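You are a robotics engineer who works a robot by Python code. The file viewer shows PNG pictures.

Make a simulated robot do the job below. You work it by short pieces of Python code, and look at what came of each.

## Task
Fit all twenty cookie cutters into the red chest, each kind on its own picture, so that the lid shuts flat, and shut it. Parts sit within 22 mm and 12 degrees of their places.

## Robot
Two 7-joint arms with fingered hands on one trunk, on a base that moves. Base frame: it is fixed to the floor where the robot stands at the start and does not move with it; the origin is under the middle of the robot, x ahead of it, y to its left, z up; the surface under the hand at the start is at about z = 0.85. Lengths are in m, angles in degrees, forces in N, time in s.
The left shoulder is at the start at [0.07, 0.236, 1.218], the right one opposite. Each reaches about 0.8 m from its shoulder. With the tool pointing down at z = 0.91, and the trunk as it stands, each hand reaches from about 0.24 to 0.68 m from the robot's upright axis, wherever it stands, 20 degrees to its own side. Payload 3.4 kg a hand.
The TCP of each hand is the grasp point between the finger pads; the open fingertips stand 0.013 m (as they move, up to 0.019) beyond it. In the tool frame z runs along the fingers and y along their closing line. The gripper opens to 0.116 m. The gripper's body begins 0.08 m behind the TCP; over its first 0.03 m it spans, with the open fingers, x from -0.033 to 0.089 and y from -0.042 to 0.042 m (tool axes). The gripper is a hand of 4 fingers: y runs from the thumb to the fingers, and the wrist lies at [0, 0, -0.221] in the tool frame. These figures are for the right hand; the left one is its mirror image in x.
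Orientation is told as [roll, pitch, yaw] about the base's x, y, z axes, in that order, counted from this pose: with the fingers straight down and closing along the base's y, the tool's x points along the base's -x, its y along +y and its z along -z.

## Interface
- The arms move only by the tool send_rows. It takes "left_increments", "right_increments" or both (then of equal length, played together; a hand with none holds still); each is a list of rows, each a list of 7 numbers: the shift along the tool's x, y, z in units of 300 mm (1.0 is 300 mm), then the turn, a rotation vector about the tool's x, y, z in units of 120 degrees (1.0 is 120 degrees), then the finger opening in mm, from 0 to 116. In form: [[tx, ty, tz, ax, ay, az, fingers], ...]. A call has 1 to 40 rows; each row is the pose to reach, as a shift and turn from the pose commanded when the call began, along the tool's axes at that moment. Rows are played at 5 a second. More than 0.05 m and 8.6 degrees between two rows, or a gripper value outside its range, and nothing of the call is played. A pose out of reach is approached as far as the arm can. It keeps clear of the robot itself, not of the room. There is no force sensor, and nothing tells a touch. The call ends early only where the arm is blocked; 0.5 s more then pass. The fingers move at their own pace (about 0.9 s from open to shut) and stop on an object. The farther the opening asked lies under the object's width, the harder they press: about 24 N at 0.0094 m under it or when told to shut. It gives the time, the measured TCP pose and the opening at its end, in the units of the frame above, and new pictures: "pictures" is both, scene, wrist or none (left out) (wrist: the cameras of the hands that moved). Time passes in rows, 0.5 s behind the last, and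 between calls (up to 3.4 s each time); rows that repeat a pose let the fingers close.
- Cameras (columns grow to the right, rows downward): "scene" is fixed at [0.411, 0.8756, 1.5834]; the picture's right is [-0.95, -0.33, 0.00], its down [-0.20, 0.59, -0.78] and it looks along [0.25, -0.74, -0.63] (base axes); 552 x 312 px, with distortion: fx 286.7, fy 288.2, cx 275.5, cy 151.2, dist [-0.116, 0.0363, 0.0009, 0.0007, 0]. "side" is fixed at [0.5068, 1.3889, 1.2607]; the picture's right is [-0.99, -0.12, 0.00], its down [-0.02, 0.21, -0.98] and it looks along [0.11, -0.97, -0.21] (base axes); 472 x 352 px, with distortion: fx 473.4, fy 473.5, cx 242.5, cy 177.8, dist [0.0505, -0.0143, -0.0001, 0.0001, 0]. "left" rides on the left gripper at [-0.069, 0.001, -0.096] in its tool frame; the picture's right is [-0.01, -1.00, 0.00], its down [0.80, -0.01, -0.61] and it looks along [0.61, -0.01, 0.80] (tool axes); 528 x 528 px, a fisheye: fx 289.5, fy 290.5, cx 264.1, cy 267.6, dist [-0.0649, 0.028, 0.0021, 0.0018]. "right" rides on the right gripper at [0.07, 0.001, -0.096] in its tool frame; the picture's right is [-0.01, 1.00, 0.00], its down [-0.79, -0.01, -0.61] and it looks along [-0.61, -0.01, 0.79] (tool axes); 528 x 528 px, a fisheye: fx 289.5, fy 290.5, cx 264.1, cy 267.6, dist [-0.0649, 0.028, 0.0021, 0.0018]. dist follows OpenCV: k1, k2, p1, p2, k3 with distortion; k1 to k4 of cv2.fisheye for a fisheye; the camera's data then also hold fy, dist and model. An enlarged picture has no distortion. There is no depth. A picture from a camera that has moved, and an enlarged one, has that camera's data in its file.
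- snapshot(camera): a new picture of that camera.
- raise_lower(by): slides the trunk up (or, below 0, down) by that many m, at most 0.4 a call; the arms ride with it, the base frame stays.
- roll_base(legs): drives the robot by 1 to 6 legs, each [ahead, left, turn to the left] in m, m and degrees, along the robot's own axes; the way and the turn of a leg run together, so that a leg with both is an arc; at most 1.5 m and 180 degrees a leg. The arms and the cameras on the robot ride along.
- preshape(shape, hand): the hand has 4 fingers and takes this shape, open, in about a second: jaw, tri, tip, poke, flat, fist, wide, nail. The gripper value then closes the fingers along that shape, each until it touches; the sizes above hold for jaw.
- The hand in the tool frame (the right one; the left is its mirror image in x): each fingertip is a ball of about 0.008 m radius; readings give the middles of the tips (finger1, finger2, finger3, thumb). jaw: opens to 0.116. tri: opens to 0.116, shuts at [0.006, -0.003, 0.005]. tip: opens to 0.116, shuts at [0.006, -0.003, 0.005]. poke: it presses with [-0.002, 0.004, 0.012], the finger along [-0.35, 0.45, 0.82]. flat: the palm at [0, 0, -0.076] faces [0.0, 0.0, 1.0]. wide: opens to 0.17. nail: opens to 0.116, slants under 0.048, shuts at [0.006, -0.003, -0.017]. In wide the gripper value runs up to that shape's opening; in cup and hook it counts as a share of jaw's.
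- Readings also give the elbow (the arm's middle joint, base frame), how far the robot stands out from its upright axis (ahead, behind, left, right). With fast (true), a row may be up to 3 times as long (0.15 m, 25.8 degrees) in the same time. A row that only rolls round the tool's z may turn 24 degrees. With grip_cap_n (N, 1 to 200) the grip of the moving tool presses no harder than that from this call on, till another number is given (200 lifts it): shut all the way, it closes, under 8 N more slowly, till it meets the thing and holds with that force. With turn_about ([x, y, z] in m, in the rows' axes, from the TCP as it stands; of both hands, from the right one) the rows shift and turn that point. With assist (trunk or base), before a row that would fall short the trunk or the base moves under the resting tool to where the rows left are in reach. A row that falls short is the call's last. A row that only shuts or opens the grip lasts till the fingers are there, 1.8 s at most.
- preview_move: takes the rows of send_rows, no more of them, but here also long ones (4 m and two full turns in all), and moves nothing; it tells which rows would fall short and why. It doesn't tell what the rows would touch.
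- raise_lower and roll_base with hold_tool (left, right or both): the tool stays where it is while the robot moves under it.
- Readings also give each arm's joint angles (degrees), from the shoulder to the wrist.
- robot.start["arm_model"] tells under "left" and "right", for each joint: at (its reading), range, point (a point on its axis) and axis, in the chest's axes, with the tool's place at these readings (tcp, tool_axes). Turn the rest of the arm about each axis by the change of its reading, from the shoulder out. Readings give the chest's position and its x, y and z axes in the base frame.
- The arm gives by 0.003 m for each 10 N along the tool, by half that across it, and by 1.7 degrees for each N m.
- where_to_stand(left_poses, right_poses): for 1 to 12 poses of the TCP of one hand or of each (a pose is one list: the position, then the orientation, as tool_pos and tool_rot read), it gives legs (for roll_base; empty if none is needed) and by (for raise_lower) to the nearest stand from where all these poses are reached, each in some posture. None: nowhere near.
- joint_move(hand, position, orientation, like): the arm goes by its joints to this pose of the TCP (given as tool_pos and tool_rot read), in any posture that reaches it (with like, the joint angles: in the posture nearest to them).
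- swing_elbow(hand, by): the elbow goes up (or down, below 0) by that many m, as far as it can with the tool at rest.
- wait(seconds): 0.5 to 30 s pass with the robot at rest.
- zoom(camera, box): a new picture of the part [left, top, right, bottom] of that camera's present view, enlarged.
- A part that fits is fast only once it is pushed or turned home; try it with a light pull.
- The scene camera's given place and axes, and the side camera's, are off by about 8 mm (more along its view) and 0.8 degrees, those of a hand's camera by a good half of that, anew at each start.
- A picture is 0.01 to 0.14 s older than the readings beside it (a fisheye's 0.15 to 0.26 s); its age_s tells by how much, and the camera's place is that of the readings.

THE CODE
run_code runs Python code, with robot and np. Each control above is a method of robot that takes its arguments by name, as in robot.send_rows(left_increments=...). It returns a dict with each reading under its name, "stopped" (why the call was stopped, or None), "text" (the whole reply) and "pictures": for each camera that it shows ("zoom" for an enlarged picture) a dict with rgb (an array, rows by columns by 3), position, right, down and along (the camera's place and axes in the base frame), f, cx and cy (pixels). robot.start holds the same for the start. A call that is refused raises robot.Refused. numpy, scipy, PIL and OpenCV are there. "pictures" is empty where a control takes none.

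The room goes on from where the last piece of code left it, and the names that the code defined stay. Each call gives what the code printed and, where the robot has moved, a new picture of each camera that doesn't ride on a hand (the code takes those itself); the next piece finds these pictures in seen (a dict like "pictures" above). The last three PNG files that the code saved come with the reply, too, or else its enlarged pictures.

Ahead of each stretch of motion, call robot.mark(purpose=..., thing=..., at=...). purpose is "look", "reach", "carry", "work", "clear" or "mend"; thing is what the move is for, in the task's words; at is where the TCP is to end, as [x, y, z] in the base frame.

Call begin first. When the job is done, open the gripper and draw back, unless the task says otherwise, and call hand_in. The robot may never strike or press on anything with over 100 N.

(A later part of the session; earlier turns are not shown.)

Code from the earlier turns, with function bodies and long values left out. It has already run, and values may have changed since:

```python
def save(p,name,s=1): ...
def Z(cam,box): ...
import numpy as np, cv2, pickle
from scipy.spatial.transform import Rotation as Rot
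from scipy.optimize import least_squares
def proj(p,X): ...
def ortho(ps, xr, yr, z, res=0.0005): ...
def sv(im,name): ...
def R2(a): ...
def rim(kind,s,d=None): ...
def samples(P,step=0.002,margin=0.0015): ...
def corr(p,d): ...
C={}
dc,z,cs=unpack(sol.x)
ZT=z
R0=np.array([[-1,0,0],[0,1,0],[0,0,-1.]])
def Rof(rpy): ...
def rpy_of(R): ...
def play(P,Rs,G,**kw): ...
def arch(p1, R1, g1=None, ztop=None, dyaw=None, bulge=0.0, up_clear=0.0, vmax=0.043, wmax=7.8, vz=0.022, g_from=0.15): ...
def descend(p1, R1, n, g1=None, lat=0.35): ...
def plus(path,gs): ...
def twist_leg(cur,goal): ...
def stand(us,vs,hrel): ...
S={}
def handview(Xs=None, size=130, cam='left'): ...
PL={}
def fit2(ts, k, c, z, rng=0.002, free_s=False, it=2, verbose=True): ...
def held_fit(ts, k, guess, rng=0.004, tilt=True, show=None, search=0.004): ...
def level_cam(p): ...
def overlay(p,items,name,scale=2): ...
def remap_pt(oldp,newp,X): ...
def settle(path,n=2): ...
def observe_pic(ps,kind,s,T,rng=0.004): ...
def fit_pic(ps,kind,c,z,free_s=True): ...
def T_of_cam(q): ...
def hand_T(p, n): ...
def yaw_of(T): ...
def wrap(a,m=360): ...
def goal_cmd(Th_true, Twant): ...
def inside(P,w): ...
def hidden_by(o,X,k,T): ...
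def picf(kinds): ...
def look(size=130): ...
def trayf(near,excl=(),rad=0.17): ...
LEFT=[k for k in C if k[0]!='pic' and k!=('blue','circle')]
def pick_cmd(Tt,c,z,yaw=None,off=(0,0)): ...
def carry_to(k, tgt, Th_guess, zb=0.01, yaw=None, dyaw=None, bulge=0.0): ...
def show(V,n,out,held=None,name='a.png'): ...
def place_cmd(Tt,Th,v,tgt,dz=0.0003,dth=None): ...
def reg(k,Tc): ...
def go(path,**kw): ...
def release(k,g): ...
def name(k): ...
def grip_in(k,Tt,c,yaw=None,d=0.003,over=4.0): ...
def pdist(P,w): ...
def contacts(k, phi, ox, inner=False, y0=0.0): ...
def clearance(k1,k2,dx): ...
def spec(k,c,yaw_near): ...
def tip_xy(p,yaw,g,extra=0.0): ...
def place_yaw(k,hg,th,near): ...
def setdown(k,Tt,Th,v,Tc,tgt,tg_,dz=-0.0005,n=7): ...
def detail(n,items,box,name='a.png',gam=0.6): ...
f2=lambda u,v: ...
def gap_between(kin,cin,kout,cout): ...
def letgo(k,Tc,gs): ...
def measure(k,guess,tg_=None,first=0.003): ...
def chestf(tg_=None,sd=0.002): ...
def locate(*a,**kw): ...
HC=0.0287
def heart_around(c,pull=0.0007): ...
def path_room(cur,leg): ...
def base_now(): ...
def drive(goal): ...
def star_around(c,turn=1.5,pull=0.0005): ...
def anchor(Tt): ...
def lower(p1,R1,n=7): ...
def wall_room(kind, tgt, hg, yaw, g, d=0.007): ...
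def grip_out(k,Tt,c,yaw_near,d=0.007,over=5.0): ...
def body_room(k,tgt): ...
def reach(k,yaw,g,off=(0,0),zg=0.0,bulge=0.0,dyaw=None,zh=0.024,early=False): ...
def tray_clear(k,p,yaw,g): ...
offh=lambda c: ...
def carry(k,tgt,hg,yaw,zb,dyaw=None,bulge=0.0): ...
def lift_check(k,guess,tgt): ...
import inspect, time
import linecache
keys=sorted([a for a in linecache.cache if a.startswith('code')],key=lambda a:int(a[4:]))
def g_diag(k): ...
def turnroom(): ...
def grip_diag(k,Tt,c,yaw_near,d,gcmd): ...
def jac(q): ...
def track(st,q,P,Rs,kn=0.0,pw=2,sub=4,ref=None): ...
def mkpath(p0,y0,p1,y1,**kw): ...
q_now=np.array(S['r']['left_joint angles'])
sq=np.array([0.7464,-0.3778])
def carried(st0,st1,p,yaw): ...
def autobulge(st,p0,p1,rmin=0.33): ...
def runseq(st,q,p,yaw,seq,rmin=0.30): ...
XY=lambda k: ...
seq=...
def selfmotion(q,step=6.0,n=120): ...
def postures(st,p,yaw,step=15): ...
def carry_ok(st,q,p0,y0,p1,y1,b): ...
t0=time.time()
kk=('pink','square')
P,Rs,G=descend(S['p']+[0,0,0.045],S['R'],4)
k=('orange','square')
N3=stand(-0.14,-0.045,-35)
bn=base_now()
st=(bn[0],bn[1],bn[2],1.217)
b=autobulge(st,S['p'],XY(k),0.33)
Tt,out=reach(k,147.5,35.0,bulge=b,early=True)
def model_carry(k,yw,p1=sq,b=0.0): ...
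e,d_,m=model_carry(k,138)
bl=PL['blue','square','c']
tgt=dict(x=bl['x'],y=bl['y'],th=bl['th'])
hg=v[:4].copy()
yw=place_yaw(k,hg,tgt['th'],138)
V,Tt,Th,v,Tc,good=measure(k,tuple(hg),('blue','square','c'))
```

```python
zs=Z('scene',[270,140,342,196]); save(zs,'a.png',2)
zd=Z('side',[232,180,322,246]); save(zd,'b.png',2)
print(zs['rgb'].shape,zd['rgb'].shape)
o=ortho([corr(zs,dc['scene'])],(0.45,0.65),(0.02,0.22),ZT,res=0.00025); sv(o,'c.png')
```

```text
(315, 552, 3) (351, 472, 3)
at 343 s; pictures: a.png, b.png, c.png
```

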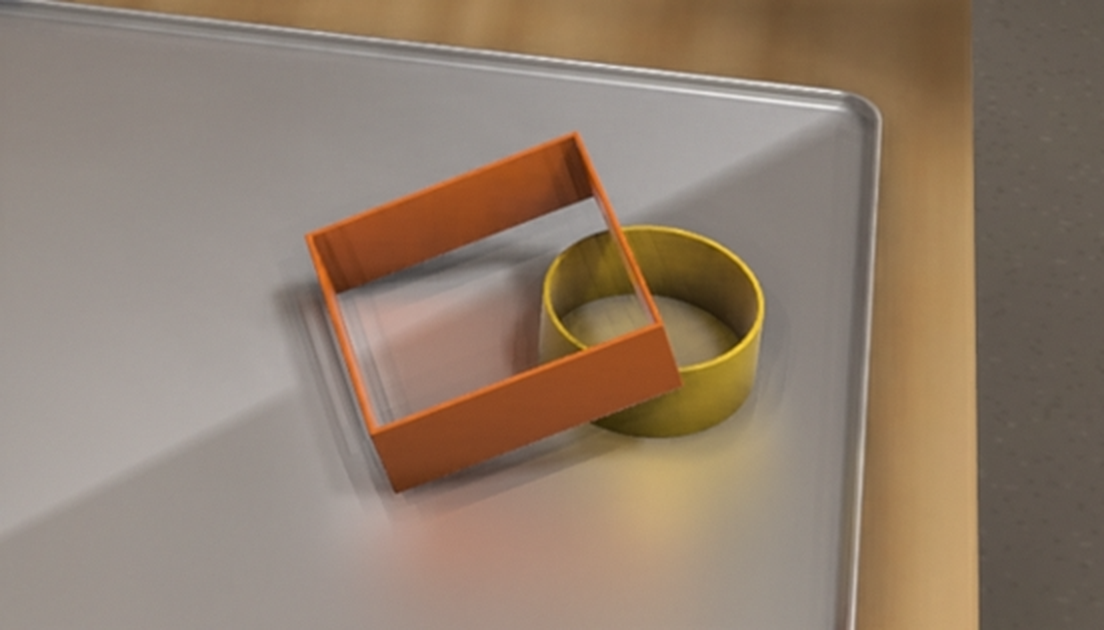

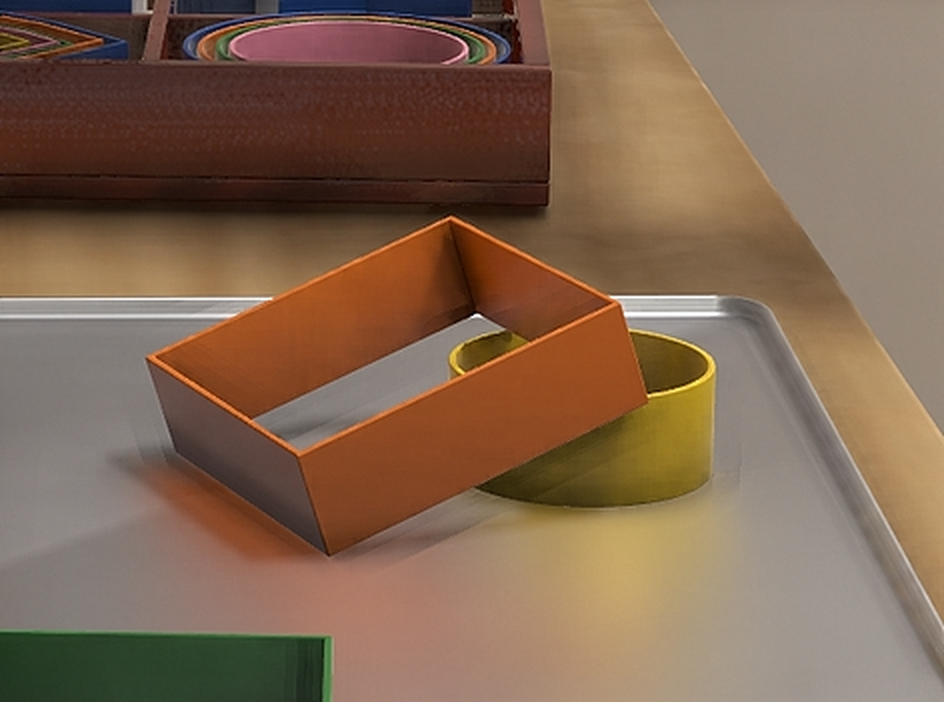

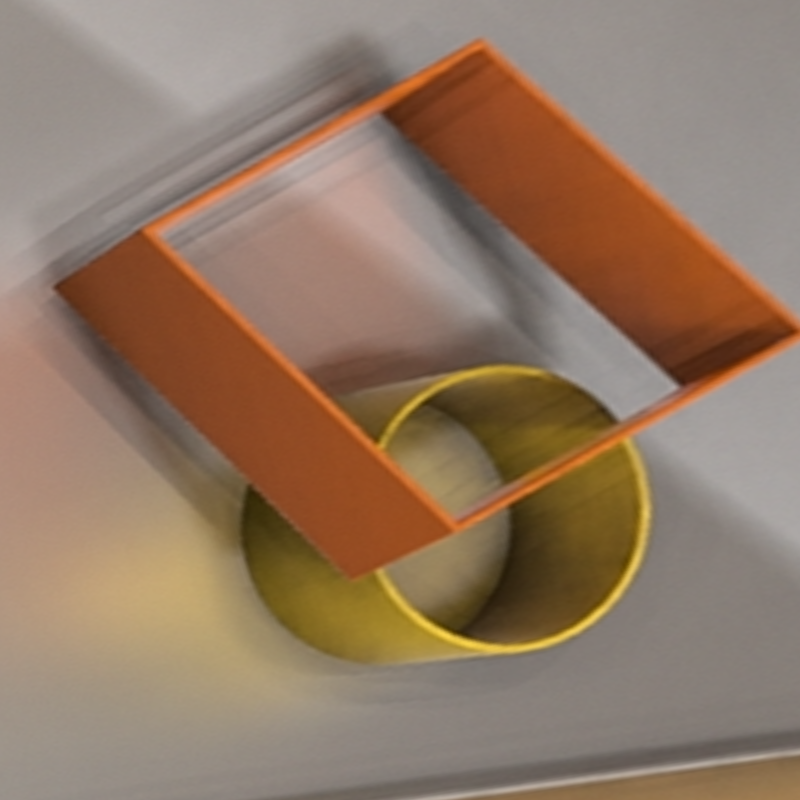

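```python
k=('orange','square'); s=C[k]['s']; LEFT.append(k) if k not in LEFT else None
qs=corr(zs,dc['scene'])
loc=np.array([[s,s,0],[s,-s,0],[-s,-s,0],[-s,s,0],[-s,s,-HC],[s,s,-HC]])   # D, A, B, C, C', D'
px=(np.array([[373,434],[307,236],[577,132],[661,323],[681,384],[396,492]])+0.5)/2-0.5
pd_=(np.array([[301,456],[148,357],[451,215],[620,303],[648,404],[329,555]])+0.5)/2-0.5
def T6(u):
    T=np.eye(4); T[:3,:3]=Rot.from_rotvec(u[3:6]).as_matrix(); T[:3,3]=u[:3]; return T
def f(u):
    X=loc@T6(u)[:3,:3].T+u[:3]; low=np.array([[s,s,-HC],[s,-s,-HC]])@T6(u)[:3,:3].T+u[:3]
    return np.r_[(proj(qs,X)-px).ravel(),(proj(zd,X)+u[6:8]-pd_).ravel()*0.5,(low[:,2].min()-(ZT-HC))/0.0002]
sol=least_squares(f,[0.58,0.1,0.895,0,0.3,0.5,0,0],x_scale=[1e-3]*3+[1e-2]*3+[1,1]); TO=T6(sol.x)
print(sol.x.round(4),np.abs(sol.fun).max().round(2)); print('corners',(loc@TO[:3,:3].T+TO[:3,3]).round(4))
print('zyx',Rot.from_matrix(TO[:3,:3]).as_euler('ZYX',degrees=True).round(1))
fy=fit2([qs],('yellow','circle'),dict(C['yellow','circle'],y=0.092),ZT,rng=0.003); print(fy)
import itertools
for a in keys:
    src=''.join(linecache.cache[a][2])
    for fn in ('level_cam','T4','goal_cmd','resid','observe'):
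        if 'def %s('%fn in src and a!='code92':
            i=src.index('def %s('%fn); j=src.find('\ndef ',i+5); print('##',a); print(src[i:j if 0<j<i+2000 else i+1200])
```

```text
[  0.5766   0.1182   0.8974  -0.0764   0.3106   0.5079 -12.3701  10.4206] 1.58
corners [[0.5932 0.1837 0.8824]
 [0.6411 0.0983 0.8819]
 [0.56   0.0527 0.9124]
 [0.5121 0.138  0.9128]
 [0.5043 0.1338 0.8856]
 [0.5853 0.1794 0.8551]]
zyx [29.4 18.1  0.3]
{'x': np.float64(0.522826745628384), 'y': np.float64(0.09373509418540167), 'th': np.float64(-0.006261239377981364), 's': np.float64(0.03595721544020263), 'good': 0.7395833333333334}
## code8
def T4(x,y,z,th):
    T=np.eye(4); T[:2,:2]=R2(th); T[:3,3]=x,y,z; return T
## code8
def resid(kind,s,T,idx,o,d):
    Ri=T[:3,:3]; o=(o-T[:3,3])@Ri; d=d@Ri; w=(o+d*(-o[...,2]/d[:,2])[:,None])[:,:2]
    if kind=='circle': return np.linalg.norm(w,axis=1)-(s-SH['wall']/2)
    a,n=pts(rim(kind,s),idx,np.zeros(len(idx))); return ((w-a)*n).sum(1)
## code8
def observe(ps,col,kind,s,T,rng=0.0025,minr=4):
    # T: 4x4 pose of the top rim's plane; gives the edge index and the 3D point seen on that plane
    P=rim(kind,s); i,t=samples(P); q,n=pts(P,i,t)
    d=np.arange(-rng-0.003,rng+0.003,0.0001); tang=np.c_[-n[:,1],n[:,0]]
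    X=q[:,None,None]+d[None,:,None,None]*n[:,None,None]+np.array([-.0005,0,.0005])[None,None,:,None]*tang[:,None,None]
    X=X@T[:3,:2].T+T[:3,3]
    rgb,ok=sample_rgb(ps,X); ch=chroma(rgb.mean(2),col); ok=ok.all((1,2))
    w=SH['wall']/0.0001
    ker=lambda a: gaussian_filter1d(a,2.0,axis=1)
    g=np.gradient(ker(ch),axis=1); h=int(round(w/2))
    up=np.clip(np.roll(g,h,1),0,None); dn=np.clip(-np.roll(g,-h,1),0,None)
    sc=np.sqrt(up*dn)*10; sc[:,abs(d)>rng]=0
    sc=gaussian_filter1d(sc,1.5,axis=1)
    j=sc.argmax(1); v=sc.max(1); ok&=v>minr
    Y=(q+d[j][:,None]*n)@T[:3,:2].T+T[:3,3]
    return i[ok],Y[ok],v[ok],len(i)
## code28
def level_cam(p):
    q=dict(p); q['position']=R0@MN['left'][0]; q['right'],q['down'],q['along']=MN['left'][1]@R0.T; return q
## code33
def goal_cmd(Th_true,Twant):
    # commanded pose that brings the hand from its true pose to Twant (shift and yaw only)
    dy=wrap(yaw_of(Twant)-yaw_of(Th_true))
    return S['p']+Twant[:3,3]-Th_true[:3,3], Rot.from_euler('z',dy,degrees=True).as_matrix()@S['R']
at 343 s; pictures: none, as the robot has not moved
```

```python
Rz90=Rot.from_euler('z',90,degrees=True).as_matrix()
Rh=TO[:3,:3]@Rz90@R0; ph=TO[:3,3]+TO[:3,2]*0.024; print(ph.round(4),rpy_of(Rh).round(1))
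robot.mark(purpose='mend',thing=name(k),at=[float(a) for a in TO[:3,3]])
P,Rs,G=arch(ph,Rh,g1=110.0,ztop=0.955,g_from=0.05)
bn=base_now(); s1=np.r_[bn,1.218]; Q,E=track(s1,np.array(S['r']['left_joint angles']),P,Rs); print(Q[-1].round(),E.max())
# lowest clearance of the fingertips to the leaning rim's plane while over the square
for p,R,g_ in zip(P,Rs,G):
    tips=np.array([[sx*0.019,sy*(g_/2000+0.008),0.005] for sx in(1,-1) for sy in(1,-1)])@R.T+p; w=(tips-TO[:3,3])@TO[:3,:3]
    nr=(abs(w[:,:2])<s+0.02).all(1)
    if nr.any(): print(round((w[nr,2].min()-0.008)*1000,1),end=' ')
print()
go((P,Rs,G)); V=look()
Th,v,good=held_fit(V,k,(0,0,-0.024,-90),search=0.008)
im=overlay(V[-1],[(corr(level_cam(V[-1]),dc['left']),k,Th,(0,255,255))],None); sv(im[0:800,100:1000],'a.png')
```

```text
[0.5832 0.1217 0.9202] [ 18.1  -0.3 119.3]
[ 34. 113. -69. 100. -61.  70.  36.] 1.5312001336363515e-10
42.9 39.3 25.6 13.6 11.0 
t 347.5 stopped=None pos [0.5852 0.1239 0.9214] rot [18.0, -0.2, 119.0] gap 111.0 | err mm [2.  2.2 1.2] deg [ 0.   -0.14 -0.3 ] | q [ 35 113 -69 100 -62  71  36] elbow z 1.293 chest z 1.219
t 348.0 stopped=None pos [0.5853 0.1239 0.9214] rot [18.0, -0.2, 119.0] gap 111.0 | err mm [2.1 2.2 1.2] deg [ 0.   -0.14 -0.3 ] | q [ 35 113 -69 100 -62  71  36] elbow z 1.293 chest z 1.219
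held ('orange', 'square') xyz mm [ -1.    2.1 -25.2] yaw -89.5 tilt -0.1 -0.1 good 0.85
at 348 s; pictures: scene, side, a.png
```

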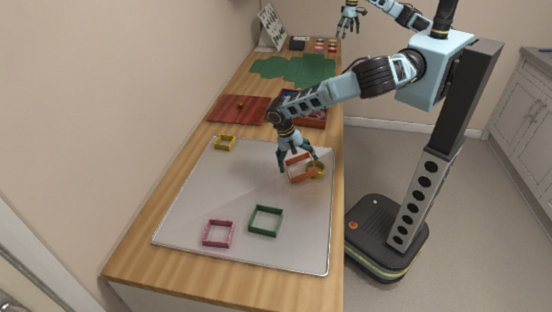

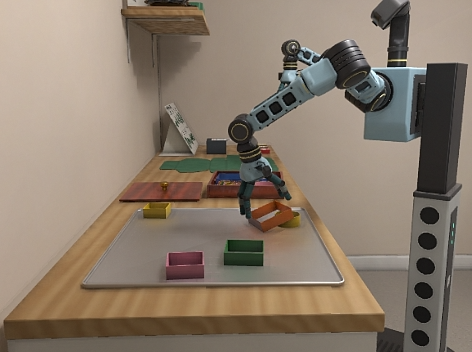

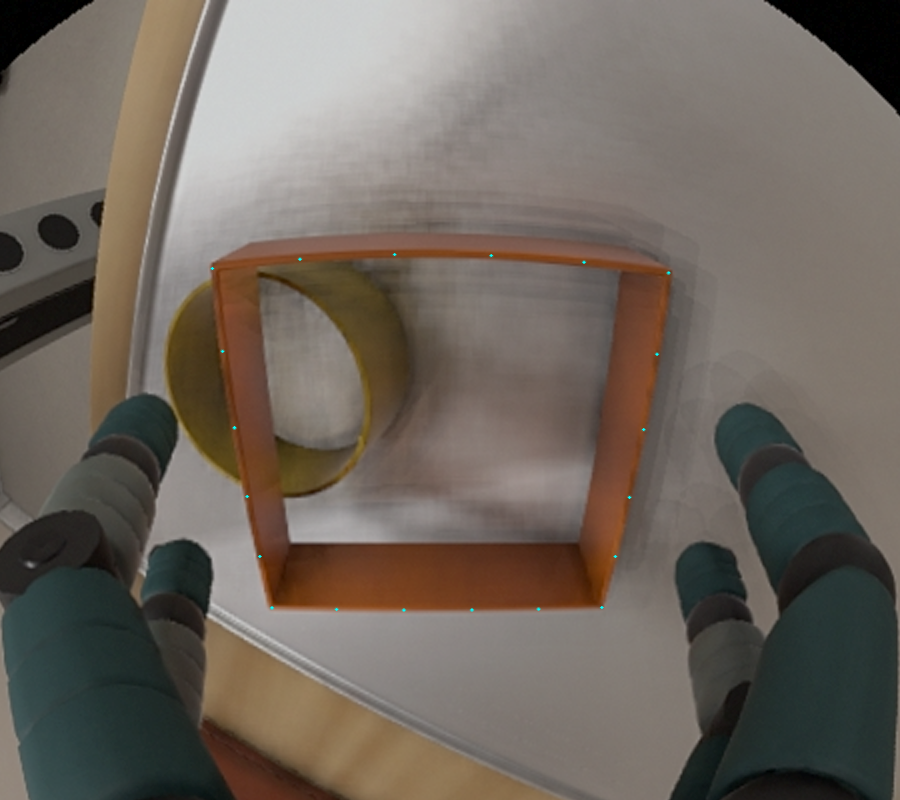

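```python
Rl=S['R']@R0.T; d=0.006
p1=S['p']+Rl@(v[:3]+[0,0,0.005-d]); R1=Rl@Rot.from_euler('z',v[3]+90,degrees=True).as_matrix()@R0
n=5; P=[];Rs=[]
for j in range(1,n+1):
    t=j/n; a=min(1,t/0.4); s_=0.5-0.5*np.cos(np.pi*t); w=v[:3]+[0,0,0.005-d]
    P.append(S['p']+Rl@np.r_[w[:2]*a,w[2]*s_]); Rs.append(R1)
r=play(*plus((P,Rs,[S['g']]*n),[2000*s-5.0])); print(r['left_fingertips'])
assert 94.0<r['left_finger_gap']*1000<100
LEFT.remove(k)
robot.mark(purpose='carry',thing=name(k),at=[tgt['x'],tgt['y'],0.912])
p0,Ra=S['p'].copy(),S['R']; Rb=Rof([0,0,116]); rv=Rot.from_matrix(Rb@Ra.T).as_rotvec()
P=[p0+[0,0,0.03*z] for z in (0.1,0.38,0.7,0.92,1)]; Rs=[Rot.from_rotvec(rv*a).as_matrix()@Ra for a in (0.02,0.22,0.58,0.88,1)]
go((P,Rs,[S['g']]*5))
V=handview(None,130); Th,v,good=held_fit(V,k,(0,0,0.0,-90)); print(S['r']['left_fingertips'])
im=overlay(V[-1],[(corr(level_cam(V[-1]),dc['left']),k,Th,(0,255,255))],None); sv(im[0:800,100:1000],'a.png')
```

```text
t 350.7 stopped=None pos [0.5756 0.1193 0.8968] rot [18.2, -0.2, 119.5] gap 97.8 | err mm [0.9 3.3 0.8] deg [-0.22 -0.04 -0.25] | q [ 34 112 -72 101 -62  66  37] elbow z 1.289 chest z 1.219
[[-0.0192, 0.0553, 0.0059], [0.0192, 0.0549, 0.0049], [0.0185, -0.0547, 0.0054], [-0.0191, -0.0555, 0.0047]]
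t 352.2 stopped=None pos [0.5762 0.1183 0.9271] rot [0.0, 0.3, 115.5] gap 96.8 | err mm [1.5 2.3 1.1] deg [-0.27 -0.13 -0.5 ] | q [ 35 127 -73 121 -76  50  47] elbow z 1.337 chest z 1.217
held ('orange', 'square') xyz mm [-0.7  0.5  0.5] yaw -89.8 tilt -0.1 -0.3 good 0.78
[[-0.0192, 0.0553, 0.0059], [0.0192, 0.0549, 0.0049], [0.0185, -0.0547, 0.0054], [-0.019, -0.0542, 0.0058]]
at 352 s; pictures: scene, side, a.png
```

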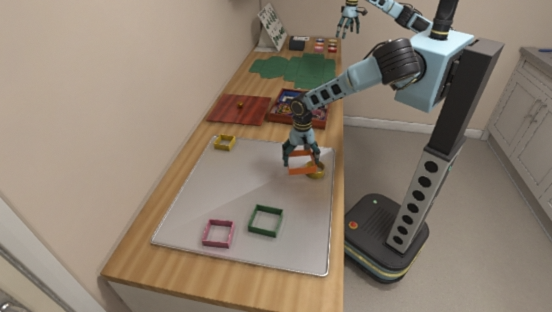

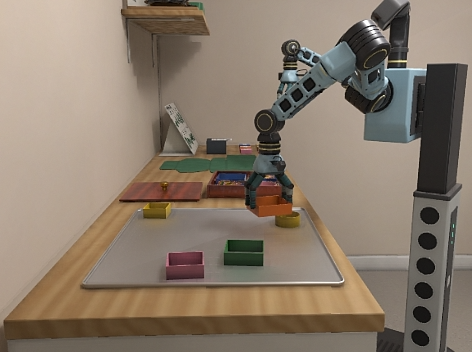

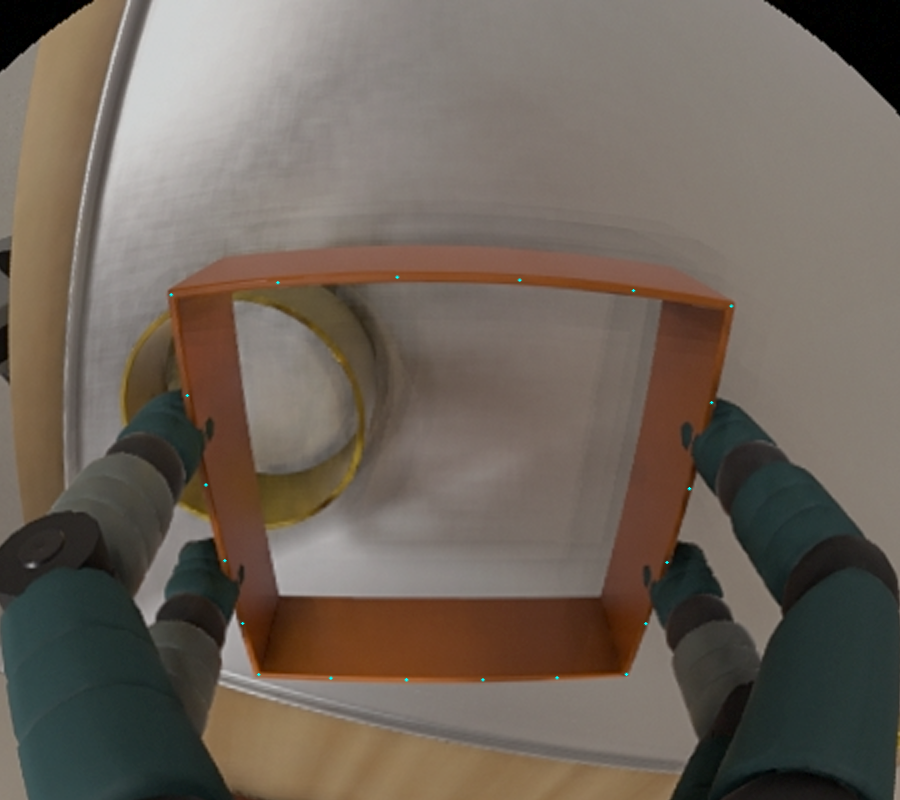

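```python
hg=v[:4].copy(); yw=place_yaw(k,hg,tgt['th'],93); print(yw)
carry(k,tgt,hg,yw,0.042,vmax=0.04)
V,Tt,Th,v,Tc,good=measure(k,tuple(hg),('blue','square','c')); print(S['r']['left_fingertips'])
```

```text
92.77224354296166
t 357.4 stopped=None pos [ 0.7451 -0.3761  0.9304] rot [-0.2, 0.1, 92.3] gap 96.7 | err mm [-1.8  1.1 -1.3] deg [-0.09 -0.2  -0.47] | q [  68   16  -58   54 -122   97   59] elbow z 1.133 chest z 1.218
t 357.9 stopped=None pos [ 0.7451 -0.376   0.9304] rot [-0.2, 0.1, 92.3] gap 96.7 | err mm [-1.8  1.2 -1.3] deg [-0.09 -0.2  -0.47] | q [  68   16  -58   54 -122   97   59] elbow z 1.133 chest z 1.218
held ('orange', 'square') xyz mm [-0.7  0.4  0.3] yaw -89.9 tilt 0.1 -0.0 good 0.77
 hand true - commanded mm [-1.9  1.4 -1.3] yaw -0.37
   (pic, circle) [-0.1 -0.1] deg 0.0 good 9 of 15, 96 all; (pic, square) [-0.2  0. ] deg -0.1 good 103 of 103, 140 all; (blue, circle, c) [-0.1  0.4] deg 0.0 good 43 of 43, 96 all; (orange, circle, c) [-0.3  0.5] deg 0.0 good 37 of 43, 96 all; (green, circle, c) [-0.1  0.3] deg 0.0 good 43 of 43, 96 all; (yellow, star, c) [0. 0.] deg -0.0 good 44 of 45, 50 all; (pink, star, c) [ 0. -0.] deg -0.1 good 58 of 58, 80 all; (pink, heart, c) [-3.2 -0.2] deg -1.0 good 15 of 15, 64 all; (green, heart, c) [0.9 1.7] deg -2.4 good 43 of 43, 92 all; (green, star, c) [-0. -0.] deg -0.1 good 65 of 76, 110 all; (orange, star, c) [-0.1  0.1] deg -0.2 good 82 of 88, 140 all; (blue, star, c) [ 1.4 -1.1] deg -0.3 good 94 of 102, 170 all; (orange, heart, c) [-0.  -2.4] deg 0.6 good 71 of 71, 120 all; (blue, heart, c) [ 0.1 -0.2] deg 0.1 good 82 of 82, 148 all; (pink, circle, c) [-0.2  0.2] deg 0.0 good 45 of 45, 96 all; (blue, square, c) [ 1.3 -0.1] deg -0.0 good 128 of 130, 204 all
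held rim in base [ 0.7447 -0.3765  0.9307] yaw 2.5 above seat mm 40.5
[[-0.0192, 0.0553, 0.0059], [0.0192, 0.0549, 0.0049], [0.0185, -0.0547, 0.0054], [-0.019, -0.0542, 0.0058]]
at 358 s; pictures: scene, side, a.png
```

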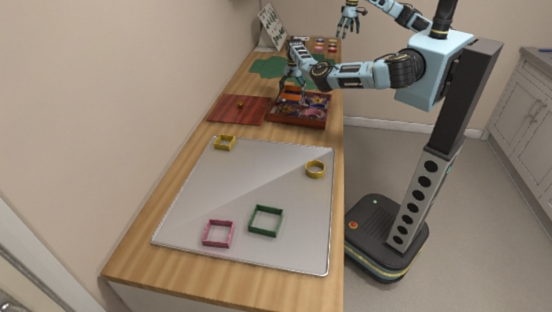

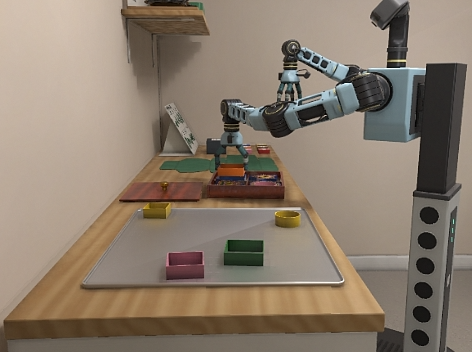

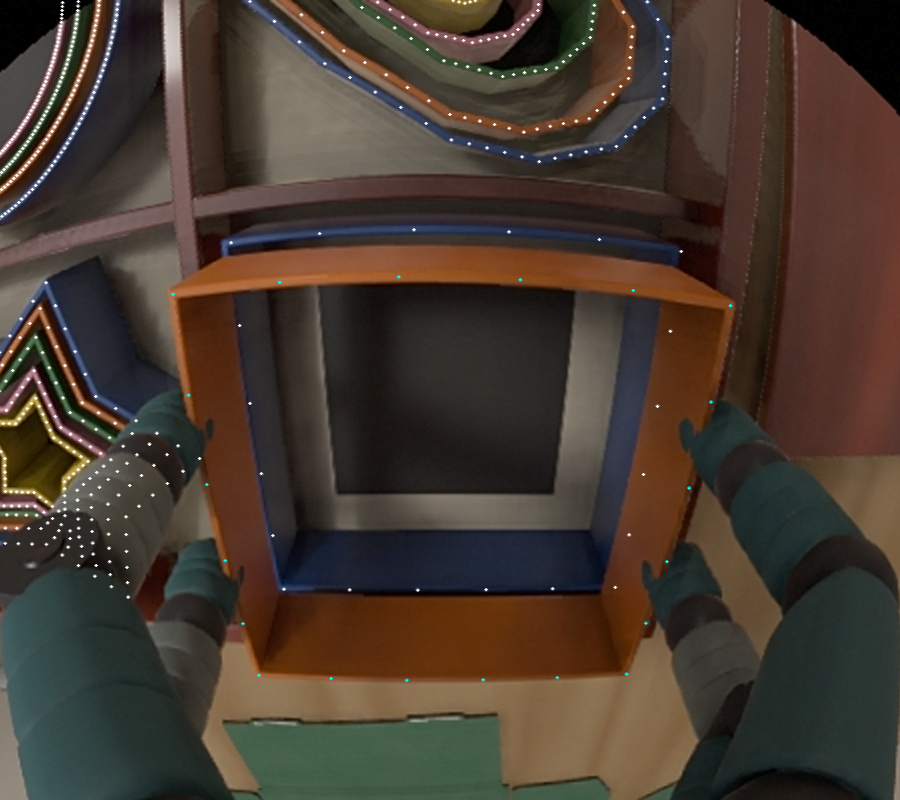

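```python
V,Tt,Th,v,Tc,good=setdown(k,Tt,Th,v,Tc,tgt,None,dz=0.022,n=4)
print('gap to blue',gap_between(k,dict(x=Tc[0,3],y=Tc[1,3],th=yaw_of(Tc)),('blue','square'),bl))
```

```text
move mm [  1.7  -1.4 -18.5] turn 0.44
t 359.2 stopped=None pos [ 0.7478 -0.3763  0.9124] rot [0.0, 0.1, 92.9] gap 96.7 | err mm [-0.9  2.3 -0.8] deg [-0.1  -0.01 -0.31] | q [  68   15  -58   51 -123   94   58] elbow z 1.127 chest z 1.218
t 359.7 stopped=None pos [ 0.7478 -0.3763  0.9124] rot [0.0, 0.1, 92.9] gap 96.7 | err mm [-0.9  2.3 -0.8] deg [-0.1  -0.01 -0.31] | q [  67   15  -58   51 -123   94   58] elbow z 1.127 chest z 1.218
held ('orange', 'square') xyz mm [-0.7  0.4  0.3] yaw -89.9 tilt 0.2 -0.1 good 0.75
 hand true - commanded mm [-1.4  2.2 -1.3] yaw -0.25
   (pic, circle) [ 0. -0.] deg -0.0 good 10 of 12, 96 all; (pic, square) [-0.1 -0. ] deg -0.0 good 104 of 104, 140 all; (blue, circle, c) [-0.2  0.4] deg 0.0 good 34 of 34, 96 all; (orange, circle, c) [-0.3  0.5] deg -0.0 good 32 of 32, 96 all; (green, circle, c) [-0.1  0.2] deg 0.0 good 29 of 30, 96 all; (yellow, star, c) [-0.1  0. ] deg -0.1 good 42 of 45, 50 all; (pink, star, c) [-0.2  0. ] deg -0.1 good 57 of 57, 80 all; (pink, heart, c) [-3.  -0.2] deg -1.1 good 7 of 7, 64 all; (green, heart, c) [0.9 1.7] deg -2.2 good 32 of 32, 92 all; (green, star, c) [-0.1  0. ] deg -0.1 good 64 of 77, 110 all; (orange, star, c) [-0.1  0.1] deg 0.0 good 75 of 87, 140 all; (blue, star, c) [ 1.4 -1.2] deg -0.1 good 87 of 98, 170 all; (orange, heart, c) [-0.1 -2.3] deg 0.6 good 59 of 59, 120 all; (blue, heart, c) [ 0.  -0.1] deg 0.1 good 72 of 72, 148 all; (pink, circle, c) [-0.1  0.2] deg -0.0 good 26 of 27, 96 all; (blue, square, c) [0. 0.] deg 0.1 good 53 of 53, 204 all
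held rim in base [ 0.747  -0.3771  0.9122] yaw 3.1 above seat mm 21.9
off target mm [0.6 0.8] deg 0.1
gap to blue 2.0230010604755893
at 360 s; pictures: scene, side, a.png
```

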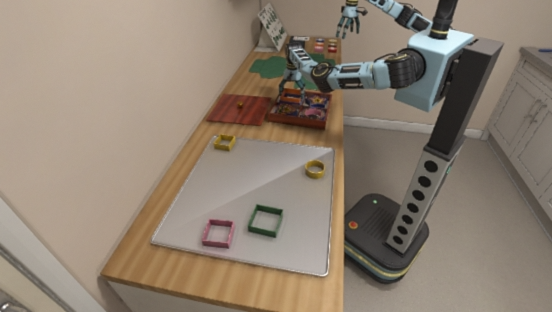

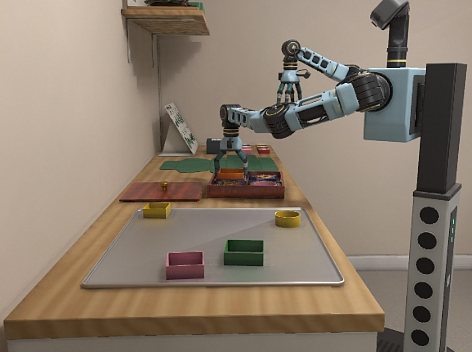

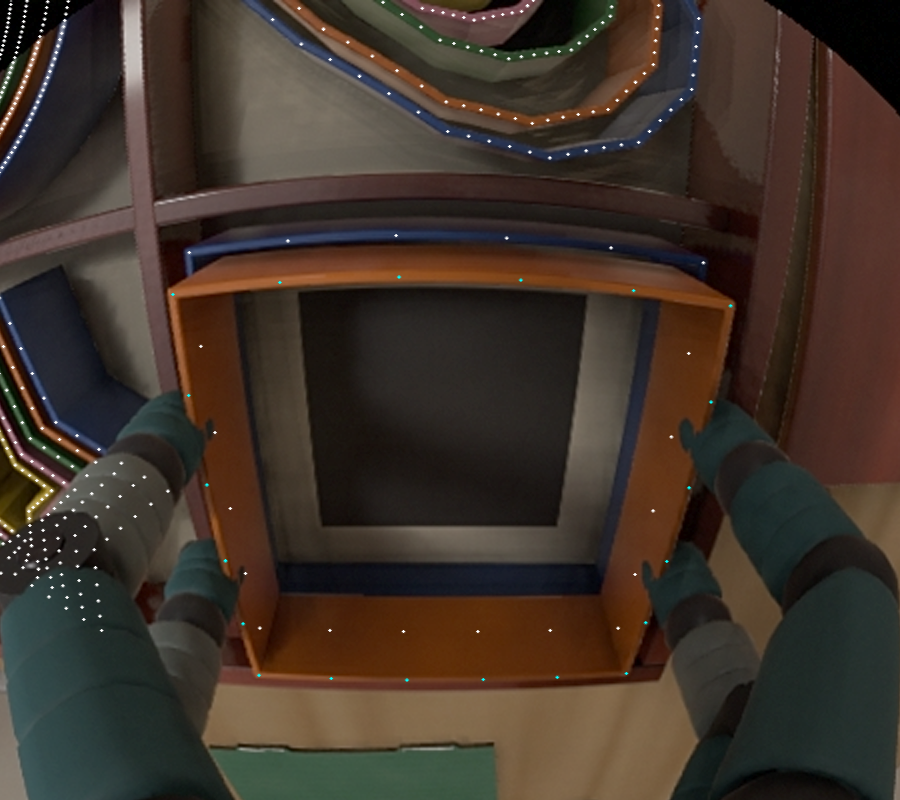

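```python
letgo(k,Tc,[101,101])
print(gap_between(k,PL[k+('c',)],('blue','square'),PL['blue','square','c']))
V=handview(None,130); Th,v,good=held_fit(V,k,(0,0,-0.0215,-90))
zd=Z('side',[200,150,290,216]); save(zd,'c.png',2)
```

```text
t 360.7 stopped=None pos [ 0.7478 -0.3763  0.9124] rot [0.0, 0.1, 92.9] gap 100.4 | err mm [-0.9  2.3 -0.8] deg [-0.1  -0.01 -0.31] | q [  67   15  -58   51 -123   94   58] elbow z 1.127 chest z 1.218
 hand true - commanded mm [-1.4  2.3 -1.3] yaw -0.24
   (pic, circle) [ 0. -0.] deg -0.0 good 10 of 12, 96 all; (pic, square) [-0.1  0. ] deg -0.1 good 105 of 105, 140 all; (blue, circle, c) [-0.2  0.4] deg -0.0 good 34 of 34, 96 all; (orange, circle, c) [-0.3  0.5] deg 0.0 good 32 of 32, 96 all; (green, circle, c) [-0.1  0.2] deg 0.0 good 29 of 30, 96 all; (yellow, star, c) [-0.1  0. ] deg -0.1 good 44 of 45, 50 all; (pink, star, c) [-0.1  0. ] deg -0.1 good 56 of 56, 80 all; (pink, heart, c) [-3.  -0.3] deg -1.1 good 8 of 8, 64 all; (green, heart, c) [0.9 1.8] deg -2.3 good 32 of 32, 92 all; (green, star, c) [-0.1  0. ] deg -0.0 good 60 of 75, 110 all; (orange, star, c) [-0.1  0.1] deg 0.1 good 74 of 86, 140 all; (blue, star, c) [ 1.4 -1.2] deg -0.2 good 87 of 97, 170 all; (orange, heart, c) [-0.1 -2.3] deg 0.6 good 59 of 59, 120 all; (blue, heart, c) [ 0.  -0.1] deg 0.1 good 72 of 72, 148 all; (pink, circle, c) [-0.1  0.2] deg -0.0 good 26 of 27, 96 all; (blue, square, c) [0.1 0.1] deg 0.1 good 54 of 54, 204 all; (orange, square, c) [-2.8 -4.5] deg 0.1 good 70 of 70, 184 all
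rests at 0.747 -0.3771 3.1
2.0230010604755893
held ('orange', 'square') xyz mm [ -3.5   6.7 -14.3] yaw -89.8 tilt 0.3 -0.8 good 0.54
at 361 s; pictures: scene, side, b.png, c.png
```

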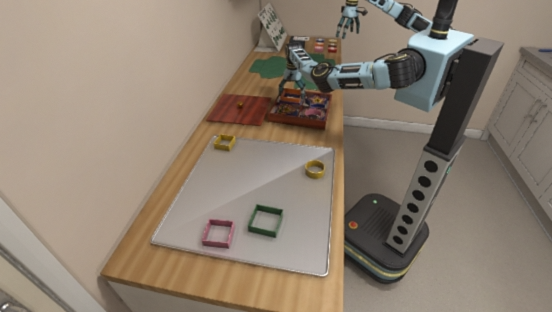

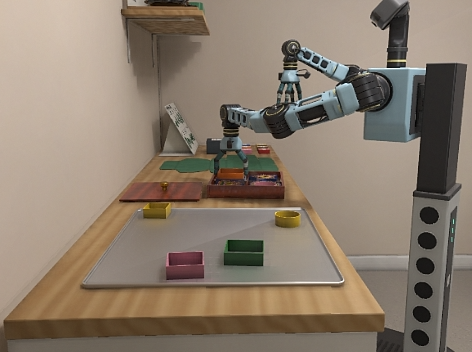

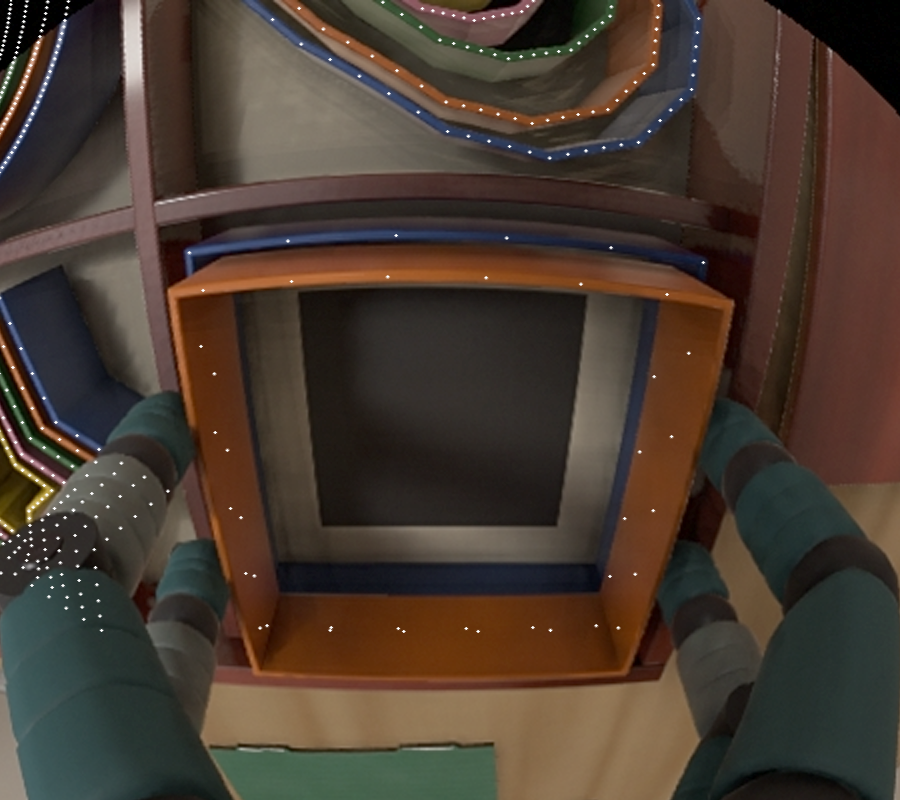

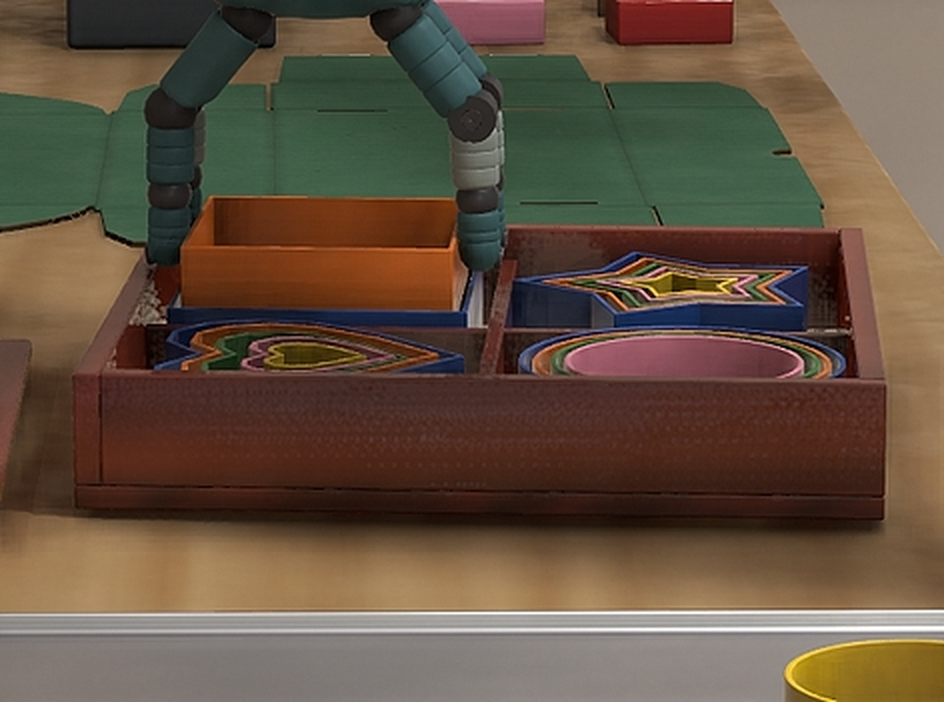

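```python
play([S['p']+[0,0,0.0005]],[S['R']],[107.0]); print(S['r']['left_fingertips'])
def settle(k):
    V=handview(None,130)
    fs=[(f[0],f[1],f[2],0.003 if f[0][1]==k[1] and f[0][0]!='pic' else f[3]) for f in chestf(k+('c',))]
    Tt,n,out,ob=locate(V,fs,first=0.003)
    for (p,i,d) in ob:
        if p[0]!='pic' and p[1]==k[1] and len(i)>0.4*len(samples(rim(p[1],C[p[:2]]['s']))[0]): PL[p].update(out[p]); PL[p]['new']=False
    show(V,n,out,name='b.png')
    for p in PL:
        if p[1]==k[1] and p[-1]=='c': print(p,round(PL[p]['x'],4),round(PL[p]['y'],4),round(PL[p]['th'],1))
    return Tt
Tt=settle(k)
zd=Z('side',[200,150,290,216]); save(zd,'c.png',2)
```

```text
t 361.5 stopped=None pos [ 0.7458 -0.3775  0.9141] rot [0.0, 0.1, 92.9] gap 108.0 | err mm [-2.9  1.1  0.4] deg [-0.1  -0.01 -0.31] | q [  68   15  -58   51 -123   94   58] elbow z 1.127 chest z 1.218
[[-0.0179, 0.062, 0.0048], [0.0187, 0.0604, 0.0053], [0.0192, -0.0604, 0.0055], [-0.0195, -0.0609, 0.0052]]
 hand true - commanded mm [-2.2  1.5 -1. ] yaw -0.30
   (pic, circle) [ 0. -0.] deg -0.0 good 10 of 11, 96 all; (pic, square) [-0.1  0. ] deg -0.1 good 102 of 102, 140 all; (blue, circle, c) [-0.2  0.4] deg -0.0 good 34 of 34, 96 all; (orange, circle, c) [-0.4  0.5] deg 0.0 good 31 of 32, 96 all; (green, circle, c) [-0.1  0.2] deg 0.0 good 30 of 30, 96 all; (yellow, star, c) [-0.1 -0. ] deg -0.1 good 44 of 45, 50 all; (pink, star, c) [-0.2  0. ] deg -0.1 good 54 of 56, 80 all; (pink, heart, c) [-3.2 -0.2] deg -1.5 good 4 of 4, 64 all; (green, heart, c) [1.  1.7] deg -2.2 good 31 of 31, 92 all; (green, star, c) [-0.1  0. ] deg -0.0 good 62 of 77, 110 all; (orange, star, c) [-0.1  0.1] deg 0.0 good 72 of 88, 140 all; (blue, star, c) [ 1.3 -1.2] deg -0.1 good 90 of 98, 170 all; (orange, heart, c) [ 0.  -2.3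] deg 0.7 good 58 of 58, 120 all; (blue, heart, c) [ 0.1 -0.2] deg 0.1 good 72 of 72, 148 all; (pink, circle, c) [-0.1  0.2] deg 0.0 good 27 of 28, 96 all; (blue, square, c) [ 0.2 -0.2] deg 0.1 good 204 of 204, 204 all; (orange, square, c) [-0.2  0.2] deg -0.1 good 182 of 183, 184 all
('blue', 'square', 'c') 0.7466 -0.3781 3.1
('orange', 'square', 'c') 0.7468 -0.3769 2.9
at 362 s; pictures: scene, side, b.png, c.png
```

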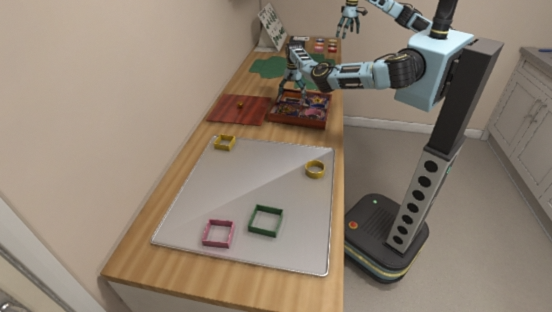

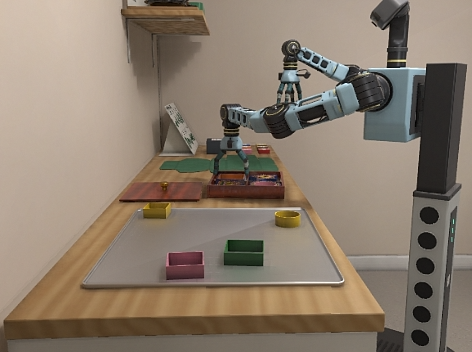

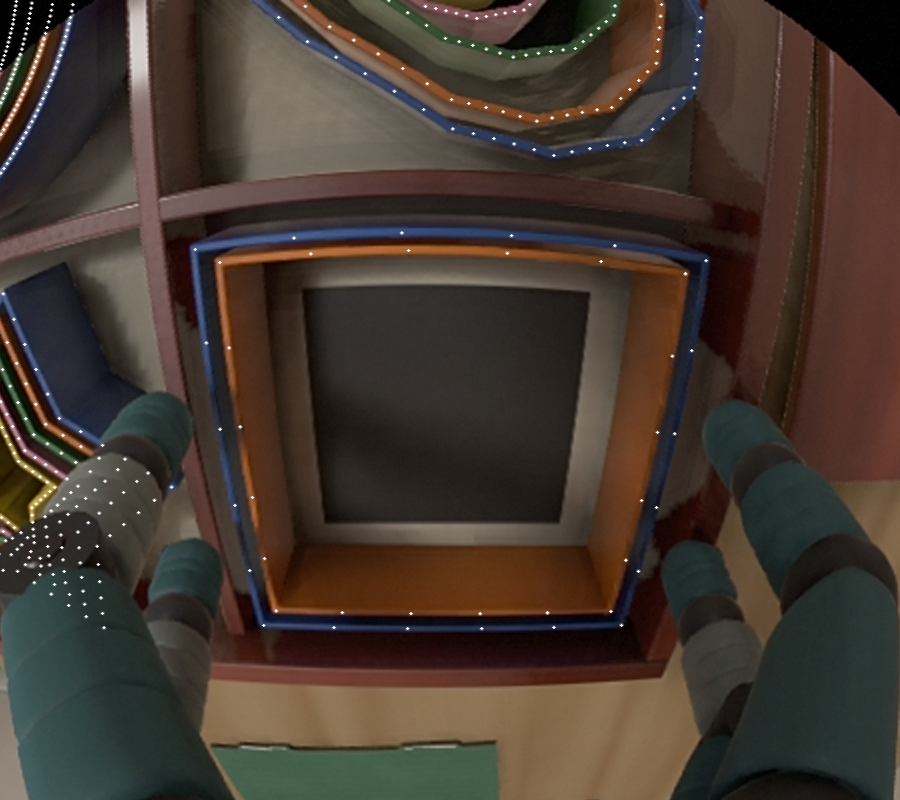

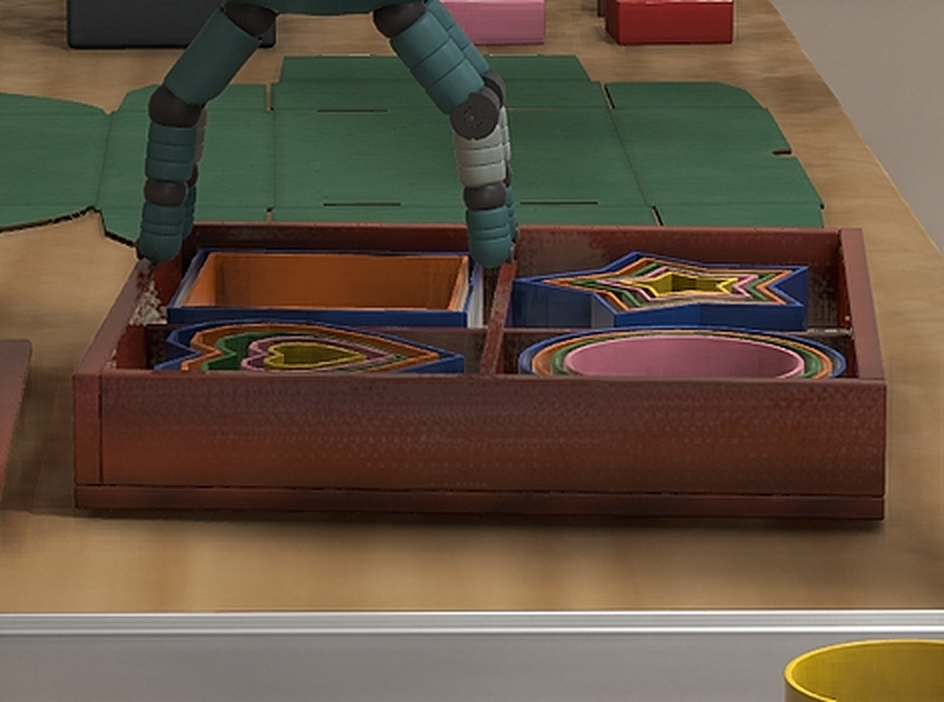

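```python
k=('green','square')
Tt,out=reach(k,93.5,101.0,bulge=0.0); print(out[k])
```

```text
t 366.9 stopped=None pos [0.6188 0.3742 0.9101] rot [-0.3, 0.0, 92.8] gap 99.6 | err mm [3.  4.7 2.7] deg [ 0.02 -0.3  -0.7 ] | q [ 40 105 -88  52 -48  63 -33] elbow z 1.252 chest z 1.218
t 367.4 stopped=None pos [0.6192 0.3745 0.9101] rot [-0.3, 0.0, 92.8] gap 99.6 | err mm [3.4 5.  2.7] deg [ 0.02 -0.3  -0.7 ] | q [ 40 105 -88  52 -48  63 -33] elbow z 1.252 chest z 1.218
 hand true - commanded mm [1.9 3.  2.5] yaw -0.59
   (pink, square) [0. 0.] deg -0.1 good 94 of 94, 144 all; (green, square) [ 0.1 -0.3] deg -0.0 good 148 of 151, 164 all
[[-0.0189, 0.0586, 0.0041], [0.0187, 0.0582, 0.0048], [0.0192, -0.0576, 0.0049], [-0.0191, -0.0598, 0.0034]]
{'x': np.float64(0.6158828098588375), 'y': np.float64(0.36925340556856984), 'th': np.float64(3.406274032565742)}
at 367 s; pictures: scene, side, a.png
```

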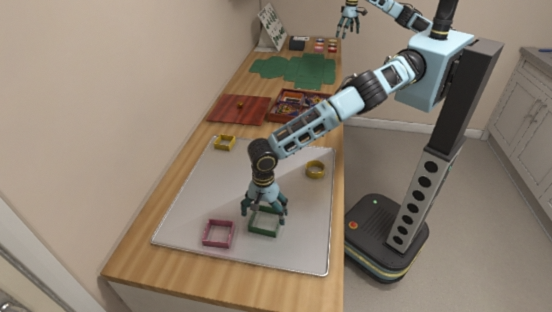

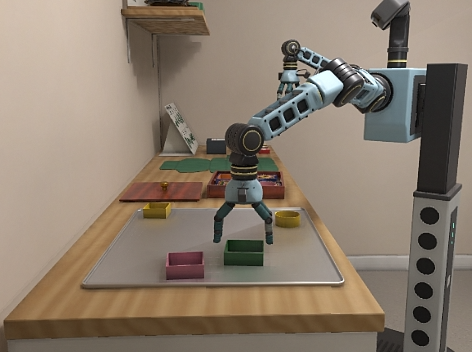

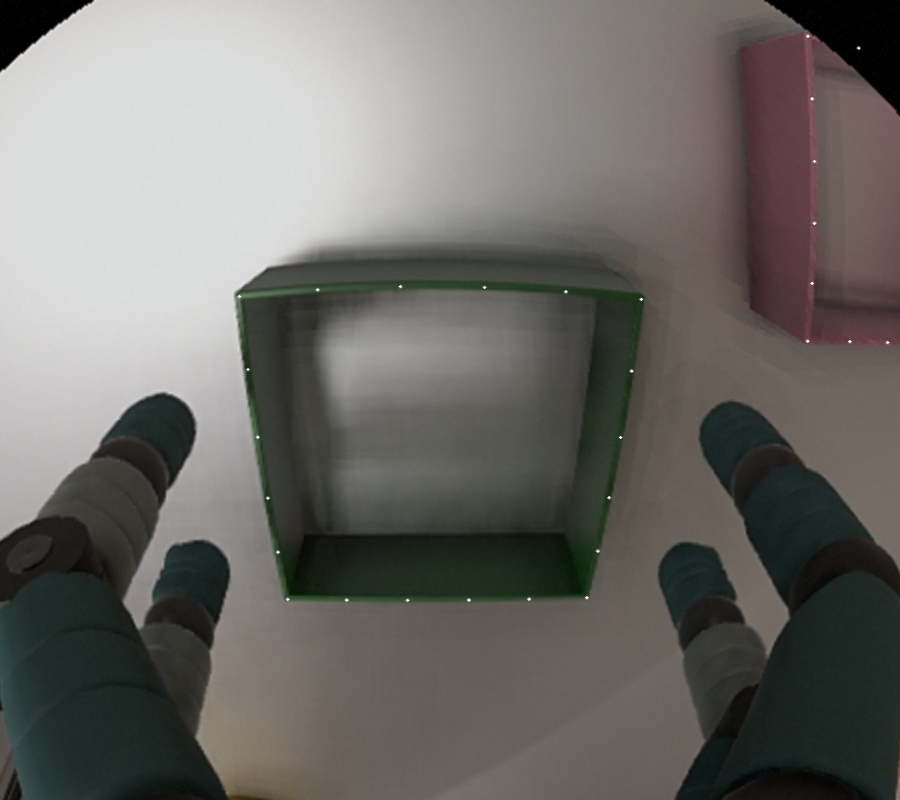

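```python
def grip_sq(k,Tt,c,yaw_near,d=0.0055,over=3.5):
    yaw=yaw_near if k[1]=='circle' else yaw_near+wrap(c['th']-yaw_near,90)
    s=C[k]['s']; g0=2000*s if k[1]=='square' else 1000*(2*np.sqrt((s+0.008)**2-0.019**2)-0.016)
    p1,R1=pick_cmd(Tt,c,ZT+0.005-d,yaw)
    cl=tray_clear(k,p1,yaw,S['g']); print('room to neighbours',cl); assert cl[0]>1.5
    r=play(*plus(descend(p1,R1,4),[g0-over])); print('expected',round(g0,1),r['left_fingertips'])
    assert r['left_finger_gap']*1000>S['g']+1.0
    LEFT.remove(k)
o_=PL['orange','square','c']; tgt=dict(x=o_['x']-0.0005,y=o_['y']-0.0003,th=o_['th'])
grip_sq(k,Tt,out[k],93.5)
v,good=lift_check(k,(0,0,0.0,-90),tgt)
assert good>0.4 and v[2]>-0.0025
hg=v[:4].copy(); yw=place_yaw(k,hg,tgt['th'],93); print(yw)
carry(k,tgt,hg,yw,0.042,vmax=0.04)
V,Tt,Th,v,Tc,good=measure(k,tuple(hg)); print(S['r']['left_fingertips'])
```

```text
room to neighbours (np.float64(32.0), ('pink', 'square'))
t 370.6 stopped=None pos [0.6173 0.3684 0.8814] rot [-0.2, -0.1, 93.6] gap 84.8 | err mm [3.3 2.1 1. ] deg [ 0.11 -0.19 -0.4 ] | q [ 40 102 -92  52 -45  59 -33] elbow z 1.241 chest z 1.218
expected 87.9 [[-0.02, 0.0494, 0.0048], [0.0188, 0.0495, 0.0051], [0.0188, -0.0499, 0.0048], [-0.0193, -0.0489, 0.0051]]
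Traceback (most recent call last):
  File "code116", line 11, in <module>
    grip_sq(k,Tt,out[k],93.5)
    ~~~~~~~^^^^^^^^^^^^^^^^^^
  File "code116", line 8, in grip_sq
    assert r['left_finger_gap']*1000>S['g']+1.0
           ^^^^^^^^^^^^^^^^^^^^^^^^^^^^^^^^^^^^
AssertionError
at 371 s; pictures: scene, side
```

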